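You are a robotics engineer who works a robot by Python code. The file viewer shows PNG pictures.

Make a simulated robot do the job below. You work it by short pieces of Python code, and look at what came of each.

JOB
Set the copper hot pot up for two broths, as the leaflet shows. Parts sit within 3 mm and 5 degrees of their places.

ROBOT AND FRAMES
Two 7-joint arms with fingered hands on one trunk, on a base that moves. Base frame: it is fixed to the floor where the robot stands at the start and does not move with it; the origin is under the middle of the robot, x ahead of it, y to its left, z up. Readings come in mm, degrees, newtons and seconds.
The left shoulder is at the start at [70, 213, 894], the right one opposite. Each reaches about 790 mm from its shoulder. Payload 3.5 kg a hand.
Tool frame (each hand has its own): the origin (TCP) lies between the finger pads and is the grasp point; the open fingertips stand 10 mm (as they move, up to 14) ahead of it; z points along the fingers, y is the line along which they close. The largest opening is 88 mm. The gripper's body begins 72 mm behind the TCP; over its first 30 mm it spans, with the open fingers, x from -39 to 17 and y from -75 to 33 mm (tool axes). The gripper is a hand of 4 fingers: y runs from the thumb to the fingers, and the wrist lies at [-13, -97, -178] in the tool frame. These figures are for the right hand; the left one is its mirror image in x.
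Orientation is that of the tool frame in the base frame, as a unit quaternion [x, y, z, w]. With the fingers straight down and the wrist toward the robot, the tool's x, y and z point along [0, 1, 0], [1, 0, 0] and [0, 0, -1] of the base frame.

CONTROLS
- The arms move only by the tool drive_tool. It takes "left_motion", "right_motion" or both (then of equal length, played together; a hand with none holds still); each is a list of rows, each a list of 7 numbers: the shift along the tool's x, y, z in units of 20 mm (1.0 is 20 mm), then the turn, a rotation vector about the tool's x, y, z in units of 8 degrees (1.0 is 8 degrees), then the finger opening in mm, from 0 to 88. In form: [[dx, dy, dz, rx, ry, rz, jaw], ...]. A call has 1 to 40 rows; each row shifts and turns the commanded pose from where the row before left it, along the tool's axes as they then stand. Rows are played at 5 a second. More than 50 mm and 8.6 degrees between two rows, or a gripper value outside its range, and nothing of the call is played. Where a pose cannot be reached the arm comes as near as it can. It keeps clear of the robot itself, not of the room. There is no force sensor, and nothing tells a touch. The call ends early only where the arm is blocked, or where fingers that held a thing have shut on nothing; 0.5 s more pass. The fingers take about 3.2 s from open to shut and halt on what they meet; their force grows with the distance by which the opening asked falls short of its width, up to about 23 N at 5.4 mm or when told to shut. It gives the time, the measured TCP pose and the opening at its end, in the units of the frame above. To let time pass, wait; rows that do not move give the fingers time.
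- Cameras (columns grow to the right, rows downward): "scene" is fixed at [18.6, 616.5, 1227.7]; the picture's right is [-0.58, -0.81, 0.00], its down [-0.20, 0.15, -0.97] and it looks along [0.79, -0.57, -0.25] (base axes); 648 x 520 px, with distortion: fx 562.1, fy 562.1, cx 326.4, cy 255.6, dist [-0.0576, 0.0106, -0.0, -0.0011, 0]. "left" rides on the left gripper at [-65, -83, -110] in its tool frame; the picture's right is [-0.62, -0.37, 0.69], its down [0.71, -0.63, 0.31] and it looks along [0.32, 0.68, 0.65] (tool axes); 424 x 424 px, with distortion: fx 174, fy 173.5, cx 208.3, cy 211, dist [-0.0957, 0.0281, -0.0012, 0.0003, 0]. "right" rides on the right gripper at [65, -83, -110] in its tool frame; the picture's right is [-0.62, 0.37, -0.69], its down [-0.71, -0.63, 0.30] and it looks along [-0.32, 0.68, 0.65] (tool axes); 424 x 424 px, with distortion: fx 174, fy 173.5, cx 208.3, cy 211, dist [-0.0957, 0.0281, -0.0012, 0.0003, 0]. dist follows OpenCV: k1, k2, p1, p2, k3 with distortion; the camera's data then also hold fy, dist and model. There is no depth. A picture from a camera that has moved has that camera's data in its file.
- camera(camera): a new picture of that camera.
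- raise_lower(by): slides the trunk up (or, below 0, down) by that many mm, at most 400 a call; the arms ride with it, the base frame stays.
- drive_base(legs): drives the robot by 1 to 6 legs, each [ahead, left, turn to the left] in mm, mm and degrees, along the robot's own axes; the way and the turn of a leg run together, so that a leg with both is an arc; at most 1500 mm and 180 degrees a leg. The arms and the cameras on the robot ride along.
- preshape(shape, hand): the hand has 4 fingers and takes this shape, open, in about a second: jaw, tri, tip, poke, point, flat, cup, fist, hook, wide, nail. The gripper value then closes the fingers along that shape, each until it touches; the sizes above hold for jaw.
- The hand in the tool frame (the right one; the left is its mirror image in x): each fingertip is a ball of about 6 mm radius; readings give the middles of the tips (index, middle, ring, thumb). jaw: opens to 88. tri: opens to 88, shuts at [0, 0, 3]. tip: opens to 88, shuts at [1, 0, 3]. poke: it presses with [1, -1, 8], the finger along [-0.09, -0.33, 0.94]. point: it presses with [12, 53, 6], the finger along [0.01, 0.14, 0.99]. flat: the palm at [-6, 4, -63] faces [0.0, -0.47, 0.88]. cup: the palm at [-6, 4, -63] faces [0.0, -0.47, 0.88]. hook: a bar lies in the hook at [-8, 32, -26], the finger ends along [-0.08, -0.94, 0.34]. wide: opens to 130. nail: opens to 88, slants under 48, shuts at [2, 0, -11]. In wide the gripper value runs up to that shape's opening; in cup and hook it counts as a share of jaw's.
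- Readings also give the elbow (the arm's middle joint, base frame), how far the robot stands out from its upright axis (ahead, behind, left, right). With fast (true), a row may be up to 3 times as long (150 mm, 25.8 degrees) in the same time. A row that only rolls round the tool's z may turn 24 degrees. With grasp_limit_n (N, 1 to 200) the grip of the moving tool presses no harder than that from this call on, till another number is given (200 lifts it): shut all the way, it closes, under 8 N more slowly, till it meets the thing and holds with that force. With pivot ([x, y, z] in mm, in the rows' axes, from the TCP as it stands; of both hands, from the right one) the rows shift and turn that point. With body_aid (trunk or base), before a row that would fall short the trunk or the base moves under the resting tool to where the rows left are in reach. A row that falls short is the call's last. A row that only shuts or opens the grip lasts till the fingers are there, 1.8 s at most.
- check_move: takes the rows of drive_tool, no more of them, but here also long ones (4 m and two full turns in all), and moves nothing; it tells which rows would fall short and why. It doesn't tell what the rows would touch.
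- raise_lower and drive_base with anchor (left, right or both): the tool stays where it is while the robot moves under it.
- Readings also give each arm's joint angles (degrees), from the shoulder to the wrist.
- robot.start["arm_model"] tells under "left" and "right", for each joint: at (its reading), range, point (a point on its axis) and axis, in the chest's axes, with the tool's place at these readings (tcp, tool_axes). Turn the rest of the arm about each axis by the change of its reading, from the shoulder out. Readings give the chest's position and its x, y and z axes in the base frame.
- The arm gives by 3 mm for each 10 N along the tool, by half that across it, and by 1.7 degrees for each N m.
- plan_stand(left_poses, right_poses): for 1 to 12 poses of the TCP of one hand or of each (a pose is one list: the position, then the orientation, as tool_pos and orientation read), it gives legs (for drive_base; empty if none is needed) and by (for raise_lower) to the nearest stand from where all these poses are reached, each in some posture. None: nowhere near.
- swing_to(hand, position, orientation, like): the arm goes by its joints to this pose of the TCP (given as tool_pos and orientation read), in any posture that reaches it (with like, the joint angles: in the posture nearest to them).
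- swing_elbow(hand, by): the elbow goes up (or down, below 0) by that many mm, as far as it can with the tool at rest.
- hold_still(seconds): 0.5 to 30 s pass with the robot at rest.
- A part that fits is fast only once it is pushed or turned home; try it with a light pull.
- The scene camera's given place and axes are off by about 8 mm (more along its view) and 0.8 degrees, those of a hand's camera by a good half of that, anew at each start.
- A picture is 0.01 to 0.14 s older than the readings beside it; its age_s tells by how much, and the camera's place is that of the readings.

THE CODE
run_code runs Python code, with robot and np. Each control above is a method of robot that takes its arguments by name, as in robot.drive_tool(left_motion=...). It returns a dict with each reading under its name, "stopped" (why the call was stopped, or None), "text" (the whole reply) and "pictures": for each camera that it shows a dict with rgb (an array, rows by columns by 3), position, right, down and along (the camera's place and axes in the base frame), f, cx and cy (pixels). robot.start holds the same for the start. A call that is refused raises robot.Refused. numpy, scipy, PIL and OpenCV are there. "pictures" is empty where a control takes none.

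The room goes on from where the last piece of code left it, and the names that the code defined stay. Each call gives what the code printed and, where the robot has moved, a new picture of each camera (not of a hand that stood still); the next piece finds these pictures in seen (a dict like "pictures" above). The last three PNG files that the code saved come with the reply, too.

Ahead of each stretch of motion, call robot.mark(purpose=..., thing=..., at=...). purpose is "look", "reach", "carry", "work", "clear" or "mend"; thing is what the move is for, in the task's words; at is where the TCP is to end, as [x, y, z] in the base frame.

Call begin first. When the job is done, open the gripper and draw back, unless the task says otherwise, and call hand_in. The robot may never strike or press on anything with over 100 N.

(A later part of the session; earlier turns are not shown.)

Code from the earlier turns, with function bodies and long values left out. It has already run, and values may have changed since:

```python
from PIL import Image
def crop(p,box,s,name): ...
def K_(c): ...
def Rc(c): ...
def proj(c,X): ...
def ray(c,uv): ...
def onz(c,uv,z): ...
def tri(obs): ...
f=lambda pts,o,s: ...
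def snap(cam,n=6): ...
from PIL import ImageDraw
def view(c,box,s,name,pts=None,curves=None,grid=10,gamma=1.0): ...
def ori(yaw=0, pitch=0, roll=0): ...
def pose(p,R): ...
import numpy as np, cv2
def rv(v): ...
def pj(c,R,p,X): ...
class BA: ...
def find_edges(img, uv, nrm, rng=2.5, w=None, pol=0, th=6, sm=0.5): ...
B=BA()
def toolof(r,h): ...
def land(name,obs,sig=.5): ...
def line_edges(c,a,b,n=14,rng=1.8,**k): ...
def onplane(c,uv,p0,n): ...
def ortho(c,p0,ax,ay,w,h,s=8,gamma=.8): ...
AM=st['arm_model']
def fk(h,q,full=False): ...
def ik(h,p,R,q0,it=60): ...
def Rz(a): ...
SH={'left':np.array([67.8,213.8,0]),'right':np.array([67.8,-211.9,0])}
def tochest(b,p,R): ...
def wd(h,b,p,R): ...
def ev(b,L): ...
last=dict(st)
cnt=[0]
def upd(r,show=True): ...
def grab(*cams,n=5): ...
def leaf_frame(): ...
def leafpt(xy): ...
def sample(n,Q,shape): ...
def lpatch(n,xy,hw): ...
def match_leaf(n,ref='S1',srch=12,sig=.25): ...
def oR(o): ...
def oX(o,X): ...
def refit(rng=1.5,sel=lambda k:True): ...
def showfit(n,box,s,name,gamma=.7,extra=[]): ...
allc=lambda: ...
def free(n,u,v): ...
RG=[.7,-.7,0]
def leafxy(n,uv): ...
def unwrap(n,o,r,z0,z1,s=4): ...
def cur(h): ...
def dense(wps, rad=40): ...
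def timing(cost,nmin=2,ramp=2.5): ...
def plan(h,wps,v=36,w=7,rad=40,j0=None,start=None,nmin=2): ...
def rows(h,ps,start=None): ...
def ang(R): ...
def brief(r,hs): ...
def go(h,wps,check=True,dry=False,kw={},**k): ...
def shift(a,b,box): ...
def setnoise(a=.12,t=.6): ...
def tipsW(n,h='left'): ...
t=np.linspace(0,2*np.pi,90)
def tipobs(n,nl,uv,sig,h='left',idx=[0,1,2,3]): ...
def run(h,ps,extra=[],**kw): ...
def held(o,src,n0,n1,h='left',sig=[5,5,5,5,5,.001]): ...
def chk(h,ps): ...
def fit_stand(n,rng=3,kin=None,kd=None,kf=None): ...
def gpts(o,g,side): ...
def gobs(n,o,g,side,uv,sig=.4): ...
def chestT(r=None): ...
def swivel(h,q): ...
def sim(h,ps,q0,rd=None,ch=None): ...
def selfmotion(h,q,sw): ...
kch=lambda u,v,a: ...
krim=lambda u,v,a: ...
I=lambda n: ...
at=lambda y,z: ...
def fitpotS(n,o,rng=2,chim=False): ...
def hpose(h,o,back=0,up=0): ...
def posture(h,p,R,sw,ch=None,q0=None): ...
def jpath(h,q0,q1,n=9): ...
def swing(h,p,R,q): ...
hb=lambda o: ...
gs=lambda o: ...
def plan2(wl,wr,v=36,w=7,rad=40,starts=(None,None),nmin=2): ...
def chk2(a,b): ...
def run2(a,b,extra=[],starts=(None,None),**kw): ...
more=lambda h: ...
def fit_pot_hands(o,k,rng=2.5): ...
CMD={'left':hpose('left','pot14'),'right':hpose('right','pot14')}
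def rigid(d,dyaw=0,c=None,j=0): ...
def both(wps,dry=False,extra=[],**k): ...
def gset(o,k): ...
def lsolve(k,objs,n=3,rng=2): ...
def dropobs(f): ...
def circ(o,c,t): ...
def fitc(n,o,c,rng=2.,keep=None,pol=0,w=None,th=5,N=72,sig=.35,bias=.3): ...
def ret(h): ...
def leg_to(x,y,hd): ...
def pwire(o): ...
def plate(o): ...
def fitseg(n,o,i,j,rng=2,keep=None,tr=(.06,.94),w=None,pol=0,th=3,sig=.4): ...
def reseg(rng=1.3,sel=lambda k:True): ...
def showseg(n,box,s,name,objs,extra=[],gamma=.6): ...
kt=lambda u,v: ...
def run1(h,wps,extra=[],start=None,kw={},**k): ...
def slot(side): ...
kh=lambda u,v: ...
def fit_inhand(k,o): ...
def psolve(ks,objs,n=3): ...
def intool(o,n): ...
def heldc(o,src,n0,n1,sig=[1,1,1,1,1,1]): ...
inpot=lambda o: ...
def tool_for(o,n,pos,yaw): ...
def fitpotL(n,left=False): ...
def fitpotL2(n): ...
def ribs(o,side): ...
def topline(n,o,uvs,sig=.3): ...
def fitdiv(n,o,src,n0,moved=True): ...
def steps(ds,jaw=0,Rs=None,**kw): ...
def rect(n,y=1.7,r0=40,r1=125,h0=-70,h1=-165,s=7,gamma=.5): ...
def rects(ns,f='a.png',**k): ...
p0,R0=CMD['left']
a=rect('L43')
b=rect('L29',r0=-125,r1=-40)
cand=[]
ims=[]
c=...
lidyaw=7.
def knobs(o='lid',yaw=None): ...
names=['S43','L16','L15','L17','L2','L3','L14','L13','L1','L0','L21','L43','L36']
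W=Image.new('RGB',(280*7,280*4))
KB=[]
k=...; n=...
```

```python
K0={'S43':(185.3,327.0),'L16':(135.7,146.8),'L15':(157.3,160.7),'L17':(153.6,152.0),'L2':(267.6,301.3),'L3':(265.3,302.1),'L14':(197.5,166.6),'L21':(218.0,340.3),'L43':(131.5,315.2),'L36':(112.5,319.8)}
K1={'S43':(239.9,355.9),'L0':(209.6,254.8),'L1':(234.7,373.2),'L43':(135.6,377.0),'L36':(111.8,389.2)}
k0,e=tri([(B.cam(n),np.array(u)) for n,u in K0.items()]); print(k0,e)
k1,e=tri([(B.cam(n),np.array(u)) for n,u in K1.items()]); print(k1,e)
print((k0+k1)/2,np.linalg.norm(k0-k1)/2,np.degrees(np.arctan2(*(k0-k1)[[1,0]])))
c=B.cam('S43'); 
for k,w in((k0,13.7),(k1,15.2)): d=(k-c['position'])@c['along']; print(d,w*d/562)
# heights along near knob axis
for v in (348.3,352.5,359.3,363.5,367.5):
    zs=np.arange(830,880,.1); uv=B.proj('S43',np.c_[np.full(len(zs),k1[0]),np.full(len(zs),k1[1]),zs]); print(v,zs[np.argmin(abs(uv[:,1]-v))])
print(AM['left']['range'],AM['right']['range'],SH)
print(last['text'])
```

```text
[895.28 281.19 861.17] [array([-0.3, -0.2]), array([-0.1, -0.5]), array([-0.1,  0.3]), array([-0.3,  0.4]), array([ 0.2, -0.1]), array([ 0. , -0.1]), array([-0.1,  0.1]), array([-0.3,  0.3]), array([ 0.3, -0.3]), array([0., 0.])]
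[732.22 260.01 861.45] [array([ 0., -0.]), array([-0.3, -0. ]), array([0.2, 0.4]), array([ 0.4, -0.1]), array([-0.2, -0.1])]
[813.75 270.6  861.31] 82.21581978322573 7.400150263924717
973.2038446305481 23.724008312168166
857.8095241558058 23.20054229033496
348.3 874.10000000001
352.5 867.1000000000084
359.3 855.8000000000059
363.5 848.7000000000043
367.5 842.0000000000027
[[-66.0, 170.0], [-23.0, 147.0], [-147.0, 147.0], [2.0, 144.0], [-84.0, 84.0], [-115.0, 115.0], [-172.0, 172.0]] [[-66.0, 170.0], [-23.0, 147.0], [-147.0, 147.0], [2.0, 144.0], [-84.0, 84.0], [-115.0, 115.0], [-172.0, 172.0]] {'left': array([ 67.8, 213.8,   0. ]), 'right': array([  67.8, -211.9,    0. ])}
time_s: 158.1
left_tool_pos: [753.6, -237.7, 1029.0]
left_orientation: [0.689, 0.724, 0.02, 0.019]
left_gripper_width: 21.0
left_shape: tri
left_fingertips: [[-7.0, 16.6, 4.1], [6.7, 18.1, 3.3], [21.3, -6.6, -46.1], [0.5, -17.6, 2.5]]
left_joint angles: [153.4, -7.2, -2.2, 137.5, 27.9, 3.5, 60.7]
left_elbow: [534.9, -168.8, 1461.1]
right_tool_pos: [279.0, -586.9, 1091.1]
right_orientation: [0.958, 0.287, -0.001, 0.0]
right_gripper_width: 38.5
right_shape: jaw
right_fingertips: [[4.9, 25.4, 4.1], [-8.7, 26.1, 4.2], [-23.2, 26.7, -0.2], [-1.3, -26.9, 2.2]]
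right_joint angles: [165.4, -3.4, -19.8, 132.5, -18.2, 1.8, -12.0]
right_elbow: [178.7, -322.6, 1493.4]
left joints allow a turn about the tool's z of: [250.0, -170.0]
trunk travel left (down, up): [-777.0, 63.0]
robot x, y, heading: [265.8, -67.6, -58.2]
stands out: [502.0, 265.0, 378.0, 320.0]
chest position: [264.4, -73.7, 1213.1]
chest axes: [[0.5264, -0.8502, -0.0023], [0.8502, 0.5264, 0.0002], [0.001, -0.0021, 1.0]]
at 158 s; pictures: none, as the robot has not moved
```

```python
B.v['kn'][:]=[82.2,30.5]; B.v['lid'][5]=7.4; KF,KN=knobs(); print(KF,KN)
P=B.v['P']; print(P)
def lidposes(c,yaw,yl=-40,yr=-10):
    # c: centre at knob height; yaw: direction of the right-hand knob
    u=Rz(yaw)@[82.2,0,0]; RL=ori(yaw+90+yl,0,0); RR=ori(yaw+90+yr,0,0)
    return (np.array(c)-u+RL@[0,.7,0],RL),(np.array(c)+u+RR@[2,.7,0],RR)
c0=np.r_[B.v['lid'][:2],861]; c1=np.r_[P[:2],1008]
def chb(b): return np.array([b[0],b[1],b[3]],float),Rz(b[2])
def ride(b0,b1,p,R):
    (c,C),(d,D)=b0,b1; return d+D@C.T@(p-c),D@C.T@R
np.set_printoptions(linewidth=200)
def trial(b0,b1,yl=-40,yr=-10,show=True):
    for i,h in enumerate(('left','right')):
        q=last[h+'_joint angles']; s=ride(chestT(),chb(b0),*cur(h)); g=lidposes(c0,7.4,yl,yr)[i]
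        ps=plan(h,[(g[0]+[0,0,70],g[1],48),(g[0],g[1],48)],start=s); a=sim(h,ps,q,ch=chb(b0))
        top=ride(chb(b1),chb(b0),*lidposes(c1+[0,0,125],-87.5,yl,yr)[i])
        ps=plan(h,[(g[0]+[0,0,60],g[1],0),(*top,0)],start=g); b=sim(h,ps,a[-1,:7],ch=chb(b0))
        f=lidposes(c1,-87.5,yl,yr)[i]; ps=plan(h,[(*f,0)],start=(f[0]+[0,0,125],f[1])); c=sim(h,ps,b[-1,:7],ch=chb(b1))
        print(h,len(a),len(b),'wd %.0f %.0f %.0f'%(wd(h,b0,*g),wd(h,b0,*top),wd(h,b1,*f)),'maxerr',[x[:,8].max().round(1) for x in(a,b,c)])
        for x in (a[len(a)//2],a[-1],b[-1],c[-1]): print('   ',x.round(0),'el',fk(h,x[:7],True)[2][3].round(0))
for b0 in [(268,80,38,1213),(268,80,30,1213),(268,0,40,1213)]:
    print(b0); trial(b0,(270,-100,-35,1213))
```

```text
[895.36 281.41 861.32] [732.33 260.24 861.32]
[ 759.4  -331.9  1063.24    0.02    0.01   92.52]
(268, 80, 38, 1213)
left 18 14 wd 521 338 324 maxerr [np.float64(115.7), np.float64(102.9), np.float64(0.0)]
    [134. -23.  42. 109.  53.  -8.  63.   6.   3.] el [271.  81. 170.]
    [ 88. -23.  59.  51.  77.  19.  19.  38. 114.] el [329.  76. -25.]
    [125.  40.  83. 117.  82.   5. -16.  68.   0.] el [270. 383. 136.]
    [110.  42.  74. 122.  72.  25. -15.  66.   0.] el [296. 389.  73.]
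right 11 13 wd 535 483 474 maxerr [np.float64(0.0), np.float64(0.0), np.float64(0.0)]
    [128.  10. -14.  93. -33.  -8. -39.   2.   0.] el [ 312. -271.  158.]
    [ 99.  14.  -5.  56. -38. -19. -43.  10.   0.] el [ 354. -287.   15.]
    [145. -17.  12.  82. -11. -23.   3.  -5.   0.] el [ 249. -118.  216.]
    [132. -21.   9.  85.  -9.  -7.   1.  -5.   0.] el [ 290. -102.  163.]
(268, 80, 30, 1213)
left 16 13 wd 495 338 324 maxerr [np.float64(45.6), np.float64(16.5), np.float64(0.0)]
    [136. -23.  35. 110.  47.  -8.  65.   0.   2.] el [269.  84. 175.]
    [ 91. -23.  56.  61.  77.  15.  28.  37.  31.] el [330.  76.  -9.]
    [127.  40.  80. 117.  79.   4. -16.  66.   0.] el [266. 383. 142.]
    [112.  41.  72. 122.  70.  24. -14.  64.   0.] el [295. 387.  81.]
right 12 12 wd 561 483 474 maxerr [np.float64(0.0), np.float64(0.0), np.float64(0.0)]
    [123.   4.  -8.  84. -33. -11. -36.   3.   0.] el [ 329. -238.  139.]
    [ 91.   6.   1.  40. -36. -28. -40.  20.   0.] el [ 362. -245.  -22.]
    [146. -18.  11.  82. -12. -23.   3.  -6.   0.] el [ 249. -117.  215.]
    [132. -21.   9.  85.  -9.  -7.   1.  -5.   0.] el [ 290. -100.  162.]
(268, 0, 40, 1213)
left 17 13 wd 518 338 324 maxerr [np.float64(51.7), np.float64(23.1), np.float64(0.0)]
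    [137. -23.  31. 111.  42.  -6.  61.  -2.   1.] el [265.  85. 180.]
    [ 90. -23.  55.  53.  68.  16.  12.  35.  39.] el [330.  77. -15.]
    [124.  41.  84. 117.  82.   5. -16.  69.   0.] el [272. 384. 133.]
    [109.  42.  76. 121.  72.  25. -15.  67.   0.] el [296. 390.  70.]
right 12 13 wd 567 483 474 maxerr [np.float64(0.0), np.float64(0.0), np.float64(0.0)]
    [123.   7. -10.  83. -31. -10. -32.   2.   0.] el [ 328. -251.  137.]
    [ 90.  10.   0.  37. -34. -27. -35.  20.   0.] el [ 358. -264.  -29.]
    [146. -18.  10.  81. -13. -23.   4.  -7.   0.] el [ 248. -115.  215.]
    [132. -22.   8.  85. -10.  -7.   2.  -6.   0.] el [289. -98. 162.]
at 158 s; pictures: none, as the robot has not moved
```

```python
for h in('left','right'):
    _,_,ps,_=fk(h,[90,0,0,2,0,0,0],True); print(np.round(ps,1))
# map of q2 against wrist place for swivel 10/35
for sw in(10,40):
    print('sw',sw)
    for x in(350,420,490,560,600):
        row=[]
        for y in(-100,-50,0,50,100,200,300):
            R=ori(-20,0,0); p=np.array([x,y,-170.])-R@[13,-97,-178]
            q,e=ik('left',p,R,[100,20,30,70,0,-20,0]); q=selfmotion('left',q,sw); e=np.linalg.norm(fk('left',q)[0]-p); row.append('%4.0f/%3.0f/%3.0f/%2.0f'%(q[1],q[4],swivel('left',q),e))
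        print(x,row)
```

```text
[[ 67.8 146.3   0.2]
 [ 67.8 213.8   0.1]
 [156.3 213.8   0.4]
 [363.  213.8 -28. ]
 [585.4 213.8  -6.3]
 [657.6 213.8  -8.6]
 [712.6 213.7 -10.4]]
[[  67.8 -144.5    0.5]
 [  67.8 -211.9    0.6]
 [ 156.3 -212.     0.8]
 [ 363.  -212.1  -27.6]
 [ 585.3 -212.1   -5.9]
 [ 657.6 -212.    -8.2]
 [ 712.6 -212.1  -10. ]]
sw 10
350 [' -37/ 30/ 10/ 0', ' -31/ 27/ 10/ 0', ' -25/ 23/ 10/ 0', ' -18/ 17/ 10/ 0', ' -10/  9/ 10/ 0', '   6/-11/ 10/ 0', '  23/-26/ 10/ 0']
420 [' -33/ 25/ 10/ 0', ' -27/ 21/ 10/ 0', ' -21/ 16/ 10/ 0', ' -15/ 11/ 10/ 0', '  -8/  5/ 10/ 0', '   6/ -8/ 10/ 0', '  20/-20/ 10/ 0']
490 [' -31/ 23/ 10/ 0', ' -25/ 17/ 10/ 0', ' -19/ 13/ 10/ 0', ' -13/  8/ 10/ 0', '  -7/  3/ 10/ 0', '   5/ -7/ 10/ 0', '  17/-16/ 10/ 0']
560 [' -23/-14/ 10/152', ' -23/ 20/  2/30', ' -19/ 12/ 10/ 0', ' -13/  7/ 10/ 0', '  -8/  2/ 10/ 0', '   4/ -7/ 10/ 0', '  14/-16/ 10/ 0']
600 [' -25/-13/ 10/108', ' -25/-12/ 10/46', ' -22/ -5/ 10/ 7', ' -14/ 10/ 10/ 0', '  -8/  2/ 10/ 0', '   2/ -8/ 10/ 0', '  12/-18/ 10/ 0']
sw 40
350 [' -21/ 49/ 40/ 0', ' -13/ 47/ 40/ 0', '  -5/ 43/ 40/ 0', '   4/ 38/ 40/ 0', '  13/ 31/ 40/ 0', '  32/ 12/ 40/ 0', '  49/  1/ 40/ 0']
420 [' -19/ 43/ 40/ 0', ' -11/ 39/ 40/ 0', '  -3/ 36/ 40/ 0', '   5/ 31/ 40/ 0', '  13/ 26/ 40/ 0', '  29/ 14/ 40/ 0', '  44/  6/ 40/ 0']
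490 [' -21/ 41/ 40/ 0', ' -12/ 36/ 40/ 0', '  -4/ 32/ 40/ 0', '   4/ 28/ 40/ 0', '  11/ 24/ 40/ 0', '  25/ 15/ 40/ 0', '  38/  9/ 40/ 0']
560 [' -22/-15/ 40/152', ' -23/ 20/  2/30', ' -10/ 34/ 40/ 0', '  -1/ 28/ 40/ 0', '   6/ 24/ 40/ 0', '  19/ 17/ 40/ 0', '  30/ 12/ 40/ 0']
600 [' -24/-14/ 40/108', ' -24/-14/ 40/46', ' -22/ -7/ 40/ 7', ' -12/ 22/ 16/ 0', '   1/ 30/ 40/ 0', '  14/ 20/ 40/ 0', '  24/ 16/ 40/ 0']
at 158 s; pictures: none, as the robot has not moved
```

```python
def ontool(n,uv,x):
    c=B.cam(n); p,R=B.tool(n); d=R.T@ray(c,np.array(uv,float))[0]; o=R.T@(c['position']-p); return o+d*(x-o[0])/d[0]
for n,pts in(('L37',[(192,206),(213,221)]),('L43',[(190,195),(209,209),(150,180),(135,176),(223,263),(175,288),(122,262)])):
    for uv in pts: print(n,uv,[ontool(n,uv,x).round(0) for x in(-12,-15,-18)])
view(B.cam('S43'),(420,140,520,250),9,'a.png',gamma=.6)
p,R=B.tool('L43')
g=[p+R@[0,y,z] for y in range(-60,61,10) for z in range(-100,11,10)]
view(B.cam('S43'),(420,140,520,250),9,'a.png',gamma=.6,curves=[np.array(g)],pts=B.proj('S43',[p,p+R@[0,50,0],p+R@[0,0,-50]]),grid=0)
print(R.T@B.cam('S43')['along'],R.T@(p-B.cam('S43')['position']))
```

```text
L37 (192, 206) [array([-12.,  24., -23.]), array([-15.,  18., -28.]), array([-18.,  12., -32.])]
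L37 (213, 221) [array([-12.,  13.,  -4.]), array([-15.,   8., -10.]), array([-18.,   3., -15.])]
L43 (190, 195) [array([-12.,  38., -22.]), array([-15.,  31., -27.]), array([-18.,  24., -32.])]
L43 (209, 209) [array([-12.,  28.,  -4.]), array([-15.,  21., -10.]), array([-18.,  15., -16.])]
L43 (150, 180) [array([-12.,  31., -61.]), array([-15.,  25., -64.]), array([-18.,  18., -66.])]
L43 (135, 176) [array([-12.,  27., -72.]), array([-15.,  21., -74.]), array([-18.,  15., -76.])]
L43 (223, 263) [array([-12., -32., -23.]), array([-15., -35., -28.]), array([-18., -37., -33.])]
L43 (175, 288) [array([-12., -48., -62.]), array([-15., -50., -65.]), array([-18., -52., -67.])]
L43 (122, 262) [array([-12., -39., -82.]), array([-15., -42., -83.]), array([-18., -44., -85.])]
[-0.61  0.74  0.3 ] [-890.95  683.55  236.91]
at 158 s; pictures: a.png
```

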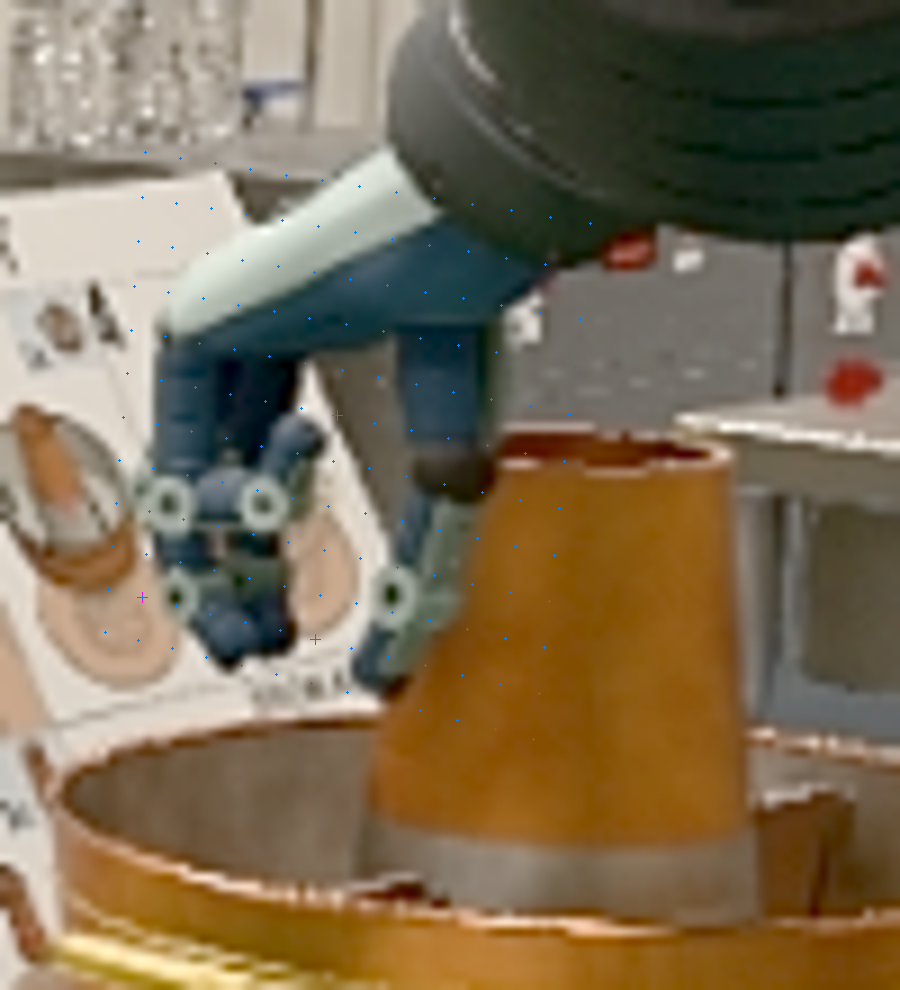

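```python
print(ori(0,0,20)@[0,0,-100])
sg=np.sign((ori(0,0,20)@[0,0,-100])[1])   # roll that leans the hand to the left
def lidposes(c,yaw,yl=-45,yr=-8,rl=20,rr=17):
    u=Rz(yaw)@[82.2,0,0]; RL=ori(yaw+90+yl,0,sg*rl); RR=ori(yaw+90+yr,0,sg*rr)
    return (np.array(c)-u-RL@[0,0,3],RL),(np.array(c)+u-RR@[-2,0,3],RR)
c0=np.r_[B.v['lid'][:2],860]; c1=np.r_[P[:2],1008]
for b0 in [(260,80,22,1213),(260,80,19,1213),(262,40,23,1213)]:
    print(b0); trial(b0,(268,-100,-22,1213),-45,-8)
lg=leg_to(260,74,20); print(lg)
c,C=chestT(); h0=np.degrees(np.arctan2(C[1,0],C[0,0])); pos=c.copy(); N=40
for i in range(N):
    hd=h0+lg[2]*(i+.5)/N; pos=pos+Rz(hd)@[lg[0]/N,lg[1]/N,0]; ch=(pos,Rz(h0+lg[2]*(i+1)/N))
    pr=ride(chestT(),ch,*cur('right'))[0]; pl=ride(chestT(),ch,*cur('left'))[0]
    if i%3==0: print(pos[:2].round(),round(hd),'R',pr[:2].round(),np.linalg.norm(pr[:2]-P[:2]).round(),'L',pl[:2].round(),np.linalg.norm(pl[:2]-P[:2]).round())
```

```text
[  0.   -34.2   93.97]
(260, 80, 22, 1213)
left 14 12 wd 423 391 384 maxerr [np.float64(0.9), np.float64(0.0), np.float64(0.0)]
    [140. -23.  22. 122.  29.  10.  76.  -8.   0.] el [259.  89. 189.]
    [111. -23.  29.  97.  42.  22.  66.  10.   0.] el [325.  86.  75.]
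    [151.  16.  26. 109.   2. -14.  -7.  26.   0.] el [230. 283. 238.]
    [134.  14.  23. 110.  -2.   3. -14.  26.   0.] el [295. 275. 181.]
right 14 11 wd 556 432 422 maxerr [np.float64(0.0), np.float64(0.0), np.float64(0.1)]
    [127.  -8.  -6.  92. -27.   3. -38.  -4.   0.] el [ 317. -175.  157.]
    [ 94.  -8.  -6.  46. -30. -11. -48.   6.   0.] el [ 362. -172.   -5.]
    [154. -21.   3.  97.  -3. -16.  -2. -18.   0.] el [ 212. -105.  237.]
    [139. -23.   3. 100.   3.   1.  -0. -15.   0.] el [268. -95. 185.]
(260, 80, 19, 1213)
left 14 12 wd 413 391 384 maxerr [np.float64(0.5), np.float64(0.0), np.float64(0.0)]
    [140. -23.  20. 123.  28.  11.  77. -10.   0.] el [259.  90. 189.]
    [113. -23.  25. 100.  40.  22.  70.   6.   0.] el [323.  87.  81.]
    [152.  13.  23. 109.  -2. -14.  -5.  22.   0.] el [227. 272. 243.]
    [135.  12.  20. 110.  -6.   4. -12.  23.   0.] el [293. 263. 186.]
right 14 12 wd 567 432 422 maxerr [np.float64(0.0), np.float64(0.0), np.float64(0.2)]
    [127. -10.  -5.  91. -27.   2. -37.  -4.   0.] el [ 316. -164.  155.]
    [ 91. -11.  -4.  39. -29. -16. -47.  11.   0.] el [ 359. -160.  -23.]
    [154. -21.   2.  97.  -4. -16.  -2. -18.   0.] el [ 212. -105.  236.]
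    [139. -23.   3. 100.   3.   1.  -0. -15.   0.] el [268. -95. 185.]
(262, 40, 23, 1213)
left 14 11 wd 419 391 384 maxerr [np.float64(0.4), np.float64(0.0), np.float64(0.0)]
    [140. -21.  18. 122.  26.  12.  72.  -9.   0.] el [265.  98. 189.]
    [114. -23.  21.  99.  33.  22.  65.   3.   0.] el [323.  89.  84.]
    [153.   9.  17. 108.  -9. -14.  -2.  17.   0.] el [223. 252. 250.]
    [136.   7.  15. 110. -11.   4.  -9.  18.   0.] el [291. 243. 193.]
right 14 11 wd 572 432 422 maxerr [np.float64(0.0), np.float64(0.0), np.float64(0.2)]
    [127. -10.  -5.  90. -25.   2. -34.  -5.   0.] el [ 317. -163.  154.]
    [ 89. -10.  -5.  35. -27. -16. -44.  11.   0.] el [ 358. -162.  -30.]
    [154. -21.   2.  97.  -4. -16.  -2. -18.   0.] el [ 212. -103.  236.]
    [139. -23.   3. 100.   3.   1.  -0. -15.   0.] el [268. -95. 185.]
[-56.846205750758585, 149.45602551469887, 78.23634407469626]
[267. -70.] -57 R [ 299. -583.] 524.0 L [ 761. -218.] 114.0
[273. -60.] -51 R [ 358. -567.] 465.0 L [ 780. -157.] 177.0
[279. -50.] -46 R [ 414. -545.] 405.0 L [793. -94.] 241.0
[283. -38.] -40 R [ 469. -517.] 345.0 L [799. -30.] 305.0
[286. -27.] -34 R [ 520. -484.] 284.0 L [798.  35.] 369.0
[288. -15.] -28 R [ 567. -446.] 224.0 L [791.  99.] 432.0
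[288.  -3.] -22 R [ 610. -403.] 165.0 L [778. 162.] 494.0
[288.   9.] -16 R [ 649. -356.] 113.0 L [758. 223.] 555.0
[286.  21.] -10 R [ 683. -306.] 81.0 L [732. 281.] 614.0
[283.  32.] -4 R [ 711. -252.] 94.0 L [700. 337.] 672.0
[279.  44.] 1 R [ 734. -195.] 139.0 L [662. 390.] 728.0
[274.  54.] 7 R [ 750. -137.] 195.0 L [620. 438.] 782.0
[267.  65.] 13 R [761. -77.] 255.0 L [572. 481.] 834.0
[260.  74.] 19 R [766. -16.] 316.0 L [521. 520.] 884.0
at 158 s; pictures: none, as the robot has not moved
```

```python
def seqcheck(b0,b1,**k):
    out={}
    for i,h in enumerate(('left','right')):
        g=ride(chb(b0),chestT(),*lidposes(c0,7.4,**k)[i]); f=ride(chb(b1),chestT(),*lidposes(c1,-87.5,**k)[i])
        ps=[(g[0]+[0,0,70],g[1],48),(*g,48),(g[0]+[0,0,60],g[1],20),(f[0]+[0,0,125],f[1],20),(*f,20)]
        out[h+'_motion']=rows(h,ps)
    return robot.check_move(**out)['text']
print(seqcheck((260,70,22,1213),(268,-70,-20,1213)))
```

```text
every row is in reach
left fingertips at the last pose, as now bent (base frame): [[533.0, -534.0, 1009.0], [547.0, -533.0, 1006.0], [573.0, -504.0, 1048.0], [534.0, -499.0, 1008.0]]
right fingertips at the last pose, as now bent (base frame): [[464.0, -663.0, 1003.0], [454.0, -673.0, 1007.0], [446.0, -682.0, 1015.0], [422.0, -630.0, 1006.0]]
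at 158 s; pictures: scene
```

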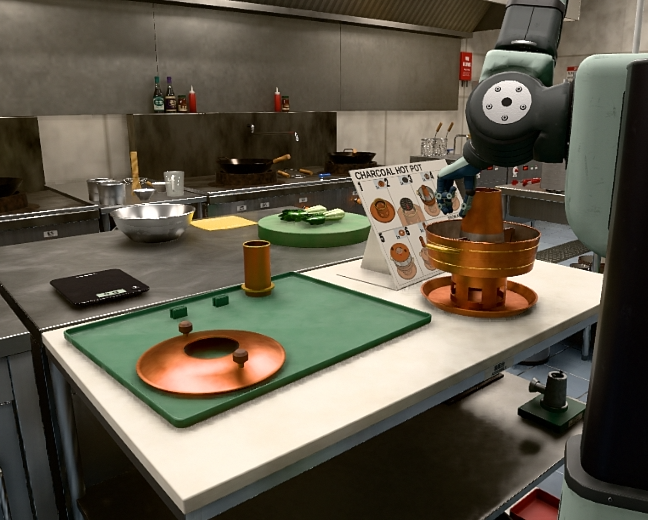

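```python
def legs_to(*goals):
    c,C=chestT(); x,y,h0=c[0],c[1],np.degrees(np.arctan2(C[1,0],C[0,0])); out=[]
    for X,Y,hd in goals:
        dh=hd-h0; w=Rz(-(h0+dh/2))@[X-x,Y-y,0]/np.sinc(dh/360); out.append([float(w[0]),float(w[1]),float(dh)]); x,y,h0=X,Y,hd
    return out
robot.mark(purpose='reach',thing='lid',at=[732,260,862])
r=upd(robot.drive_base(legs=legs_to((259,-2,-18),(258,70,22))),False); brief(r,['left','right']); print(r['robot x, y, heading'],r['chest axes'])
grab('scene','left','right')
```

```text
stopped None t 162.5 chest [260.3, 74.1, 1214.4]
left [506.5, 528.5, 1029.9] ypr [83.23  3.1  -0.05] w 21.0 tips [[-7.0, 16.6, 4.1], [6.7, 18.1, 3.3], [21.3, -6.6, -46.1], [0.5, -17.6, 2.5]] 
   q [153.4, -7.2, -2.1, 137.4, 27.9, 3.4, 60.7] el [397.3, 320.1, 1463.5]
right [769.1, 1.0, 1090.4] ypr [23.51 -0.1  -0.06] w 38.5 tips [[4.9, 25.4, 4.1], [-8.7, 26.1, 4.2], [-23.2, 26.7, -0.2], [-1.3, -26.9, 2.2]] 
   q [165.4, -3.4, -19.8, 132.5, -18.2, 1.8, -12.0] el [490.5, -52.5, 1489.5]
[255.3, 74.2, 22.0] [[0.9272, 0.3746, -0.0025], [-0.3746, 0.9272, 0.0008], [0.0026, 0.0002, 1.0]]
pics ['S44', 'L44', 'R44']
at 162 s; pictures: scene, right, left
```

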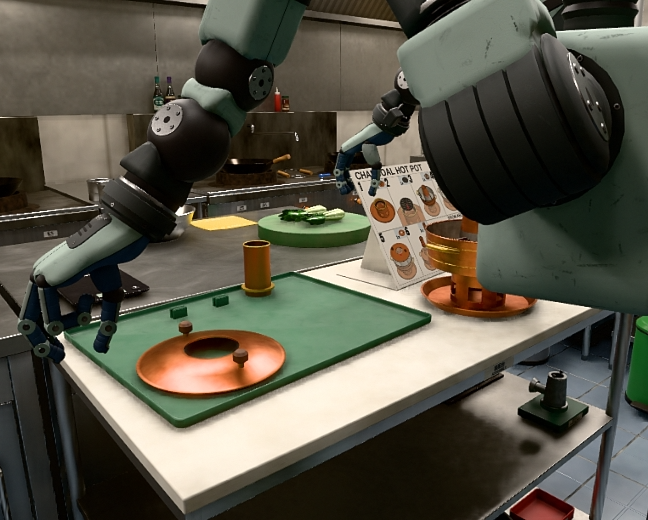

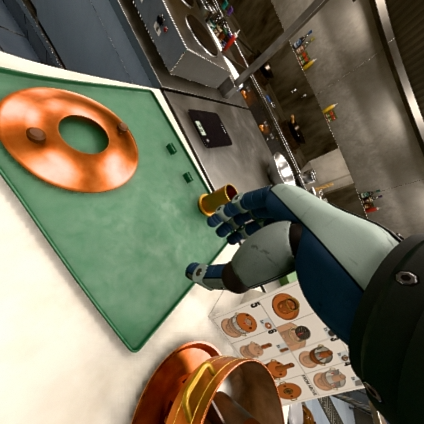

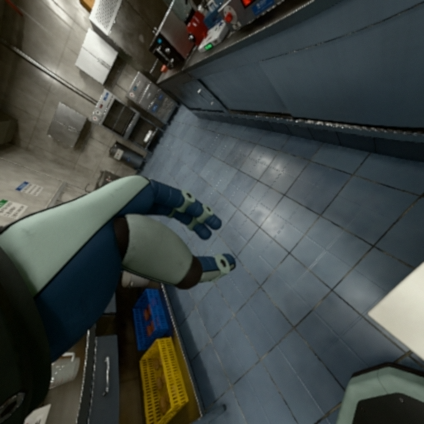

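```python
CMD['left']=cur('left'); CMD['right']=cur('right')
GL,GR=lidposes(c0,7.4)
robot.mark(purpose='reach',thing='lid',at=[float(x) for x in GL[0]])
up=lambda g,z,j:(g[0]+[0,0,z],g[1],j)
r=both([[up(GL,85,46),up(GR,85,46)],[up(GL,28,46),up(GR,28,46)]],v=36)
if r:
    print([swivel(h,r[h+'_joint angles']) for h in('left','right')]); grab('scene','left','right')
    for n,f in(('L45','a.png'),('R45','b.png')):
        view(B.cam(n),(0,0,424,424),2.4,f,pts=B.proj(n,knobs()),curves=[circ('lid',c,t) for c in('lid_out','lid_in')],grid=0,gamma=.8)
```

```text
14 every row is in reach
14 rows
stopped None t 166.2 chest [261.9, 75.8, 1214.7]
left [729.2, 259.0, 891.3] ypr [ 52.21   0.02 -19.95] w 45.1 tips [[-7.5, 28.5, 2.2], [7.2, 28.6, 4.4], [21.3, -6.6, -46.1], [0.7, -29.0, 2.8]] 
   q [110.9, -11.9, 41.0, 100.9, 53.0, 26.1, 58.8] el [526.8, 328.0, 1294.2]
right [894.1, 281.8, 890.0] ypr [ 89.34  -0.25 -17.02] w 45.4 tips [[4.7, 28.7, 3.7], [-8.3, 29.0, 3.6], [-22.7, 28.7, 0.2], [0.0, -30.1, 2.6]] 
   q [100.3, -9.6, -5.8, 51.9, -29.7, -10.8, -46.7] el [653.3, 52.6, 1238.9]
   err [-2.32 -1.86  0.48] [ 1.53  0.36 -0.28]
[np.float64(24.268456483077262), np.float64(3.547854494660042)]
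pics ['S45', 'L45', 'R45']
at 166 s; pictures: scene, right, left, a.png, b.png
```

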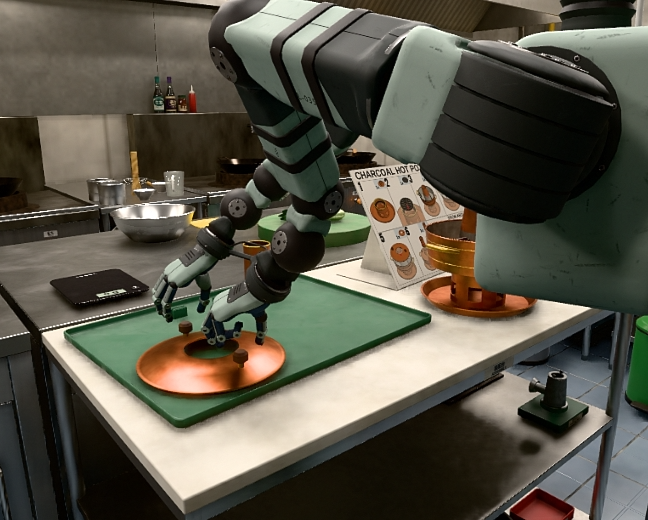

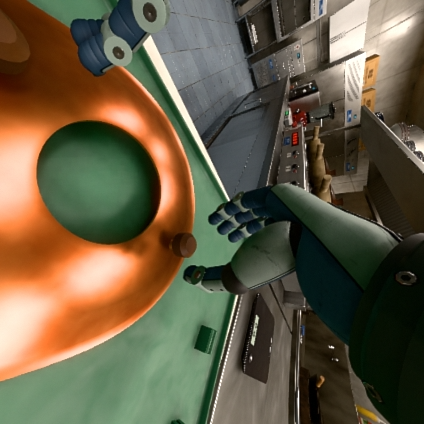

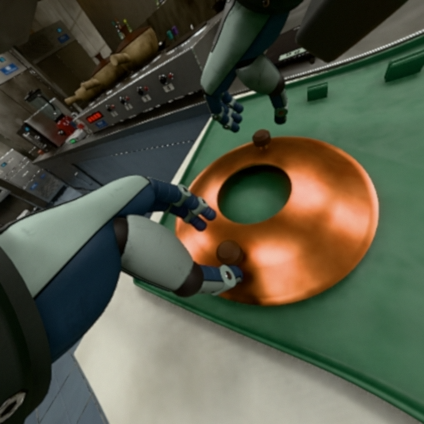

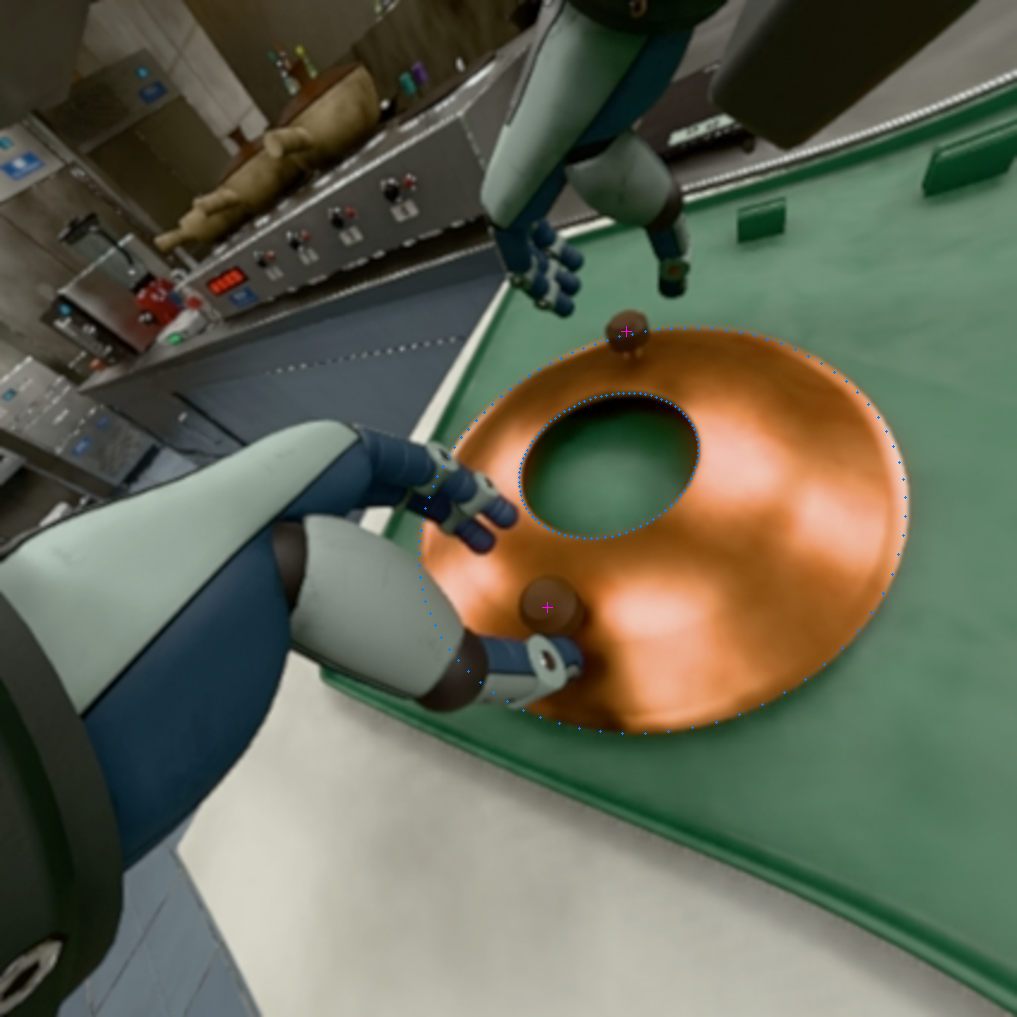

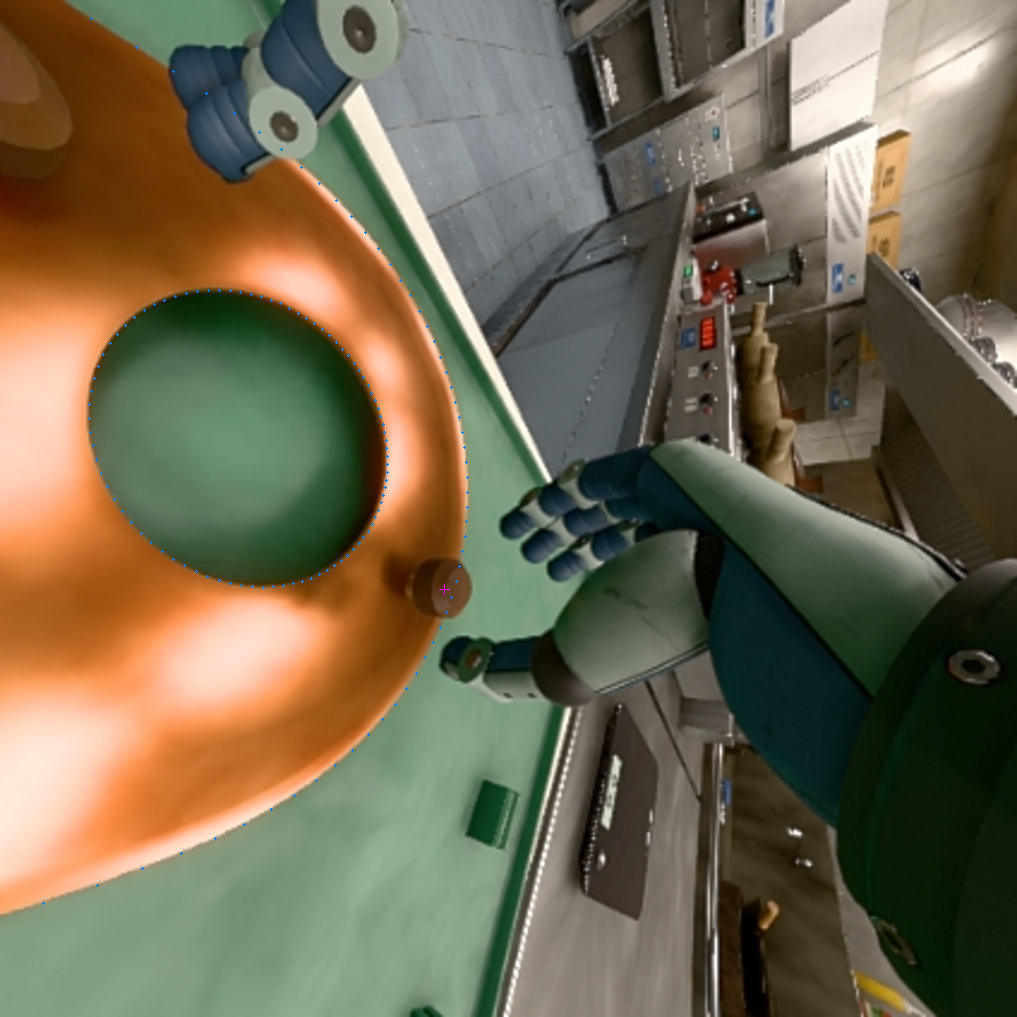

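```python
def fitlid(k,o):
    fitc('L%d'%k,o,'lid_out',pol=-1,w=RG,rng=3,N=120,keep=lambda u,v,a:(u>222)&(abs(u-262)>12)|(v>295)&(u>225))
    fitc('L%d'%k,o,'lid_in',pol=1,w=RG,rng=3,N=72)
    fitc('R%d'%k,o,'lid_out',pol=-1,w=RG,rng=3,N=120,keep=lambda u,v,a:(v>75)&(abs(v-246)>18)&(u>3))
    fitc('R%d'%k,o,'lid_in',pol=1,w=RG,rng=3,N=72)
fitlid(45,'lid'); psolve([45],['lid_in','lid_out'],3)
print([x for x in B.v if not x.startswith(('b_','n_'))])
def toolc(n):
    # tool pose from the corrected camera pose
    s=B.v['n_'+n].copy(); B.v['n_'+n][:]=0; R0_,p0=B.Rp(n); R0_=R0_.copy(); p0=p0.copy(); p,R=B.tool(n); B.v['n_'+n][:]=s; R1_,p1=B.Rp(n); D=R1_.T@R0_; return p1+D@(p-p0),D@R
for n,h,g in(('L45','left',GL),('R45','right',GR)): print(cur(h)[0],B.tool(n)[0],toolc(n)[0],'want',g[0]+[0,0,28])
showfit('L45',(160,110,390,320),4.5,'a.png'); showfit('R45',(0,60,260,400),3,'b.png')
```

```text
lid_in [44.87 18.97] +- [0.03 0.05]
lid_out [121.47   0.  ] +- [0.03 0.  ]
n_L45 [ 0.05  0.16  0.13 -0.38  0.48 -0.09] +- [0.06 0.07 0.09 0.15 0.15 0.17]
n_R45 [-0.12 -0.19 -0.04  0.39  0.25  0.32] +- [0.05 0.06 0.09 0.07 0.14 0.17]
['c_scene', 'c_left', 'c_right', 'leafBL', 'leafTL', 'leafTR', 'k5a', 'k5b', 'ring5', 'stick', 'wallc', 'gcap', 'pcap', 'wallr', 'rb2', 'rb1', 'tabFL', 'knob1', 'leaf', 'lp0', 'lp1', 'lp2', 'lp3', 'lp4', 'lp5', 'lp6', 'lp7', 'lp8', 'lp9', 'lp10', 'lp11', 'lp12', 'lp13', 'lp14', 'stand', 'pot', 'ext', 'lid', 'grate', 'st_in', 'st_dish_in', 'st_dish_fl', 'st_out', 'ch_in', 'ch_out', 'rim_in', 'rim_out', 'ex_in', 'lid_out', 'lid_in', 'gr_out', 'gr_knob', 'd1L', 'd1R', 'd2L', 'd2R', 'ledge', 'ledge2', 'gw', 'gc', 'fl_out', 'fl_in', 'tin', 'p_bot', 'pot12', 'pot14', 'potH', 'pot18', 'pot19', 'pot20', 'P', 'pl', 'D2', 'D1', 'D2h', 'D2q', 'D2r', 'D2s', 'DR', 'D1h',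 'D1q', 'D1r', 'D1s', 'D1t', 'D1u', 'D1v', 'kn']
[729.2 259.  891.3] [728.82 259.48 891.21] [728.82 259.48 891.21] want [731.52 260.86 890.82]
[894.1 281.8 890. ] [894.49 282.05 890.32] [894.49 282.05 890.32] want [892.57 281.44 890.28]
at 166 s; pictures: a.png, b.png
```

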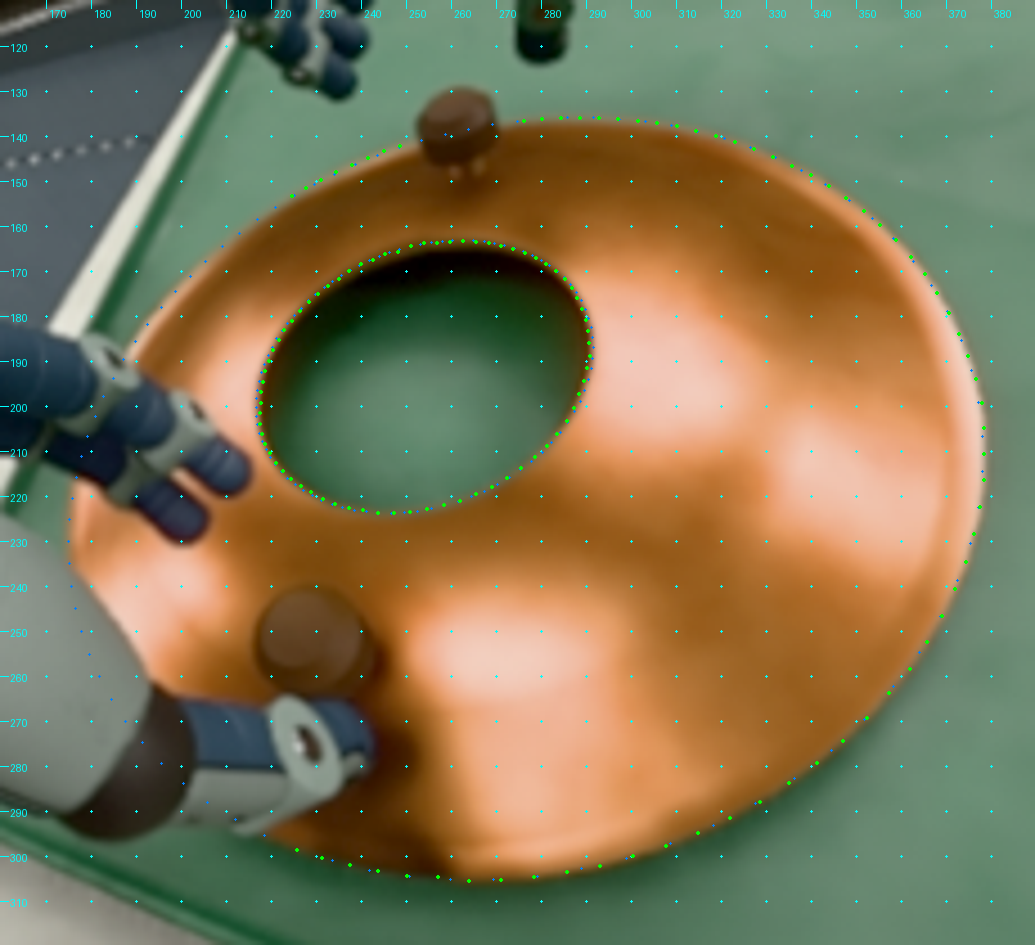

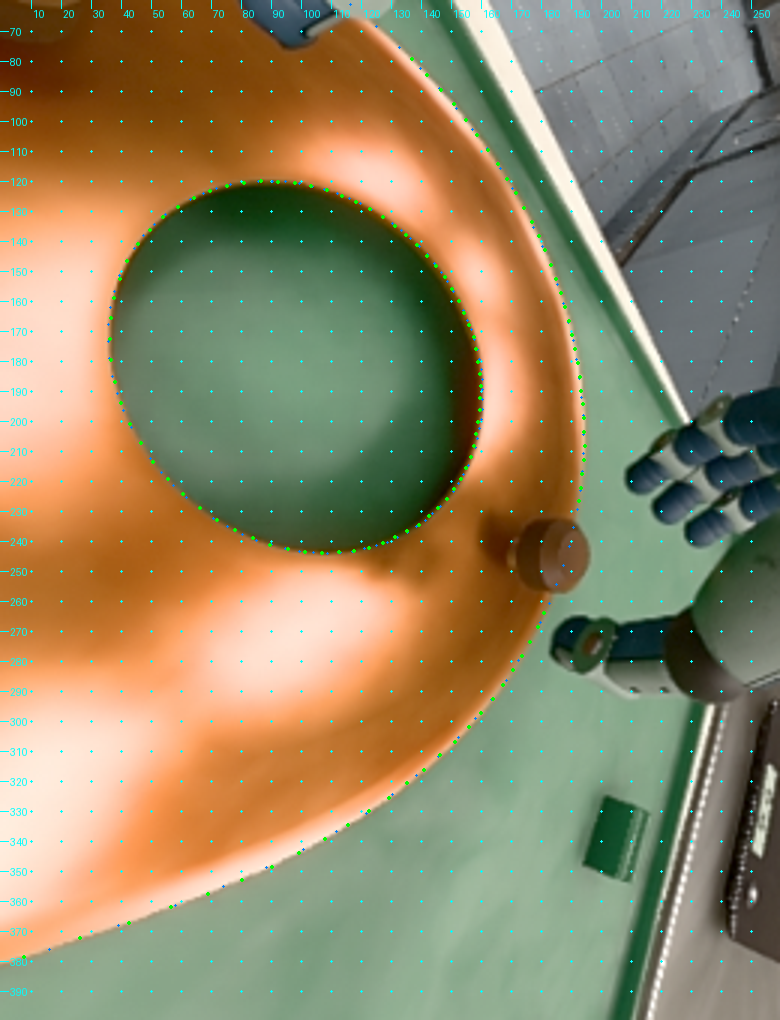

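```python
CMD['left']=B.tool('L45'); CMD['right']=B.tool('R45')
r=both([[up(GL,10,42),up(GR,10,42)],[up(GL,0,36),up(GR,0,36)]],v=12,rad=6)
if r:
    grab('scene','left','right'); fitlid(46,'lid'); psolve([46],[],2)
    eL=B.tool('L46')[0]-GL[0]; eR=B.tool('R46')[0]-GR[0]; print(eL,eR)
    if max(np.abs(eL).max(),np.abs(eR).max())<1.6:
        r=run2([],[],[0],grasp_limit_n=200); grab('scene','left','right')
    k=cnt[0]
    view(B.cam('L%d'%k),(150,170,290,310),6,'a.png',gamma=.7,grid=0); view(B.cam('R%d'%k),(130,170,270,310),6,'b.png',gamma=.7,grid=0); view(B.cam('S%d'%k),(125,270,305,410),6,'c.png',gamma=.7,grid=0)
```

```text
5 every row is in reach
5 rows
stopped None t 167.7 chest [262.0, 76.0, 1214.9]
left [733.9, 261.9, 862.7] ypr [ 52.19  -0.09 -20.37] w 36.3 tips [[-6.9, 24.6, 3.0], [7.2, 23.5, 2.3], [21.7, -5.8, -45.7], [0.8, -24.9, 3.7]] 
   q [105.6, -11.9, 39.4, 96.9, 51.7, 29.0, 56.6] el [535.3, 329.0, 1271.3]
right [891.4, 282.4, 861.5] ypr [ 89.12   0.48 -16.79] w 36.5 tips [[4.4, 24.4, 3.6], [-9.4, 24.1, 3.3], [-23.4, 23.8, -0.1], [0.0, -24.6, 1.8]] 
   q [95.3, -9.0, -5.6, 47.9, -29.3, -9.8, -47.6] el [656.9, 53.9, 1211.9]
   err [ 2.38  1.04 -0.12] [-1.17  0.96 -0.78]
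pics ['S46', 'L46', 'R46']
n_L46 [-0.03  0.1   0.1  -0.43  0.4  -0.15] +- [0.06 0.07 0.09 0.12 0.14 0.13]
n_R46 [ 0.   -0.13 -0.12  0.07  0.56 -0.4 ] +- [0.05 0.06 0.09 0.05 0.13 0.15]
[ 1.96  1.44 -0.26] [-1.1   1.52 -1.18]
at 168 s; pictures: scene, right, left, a.png, b.png, c.png
```

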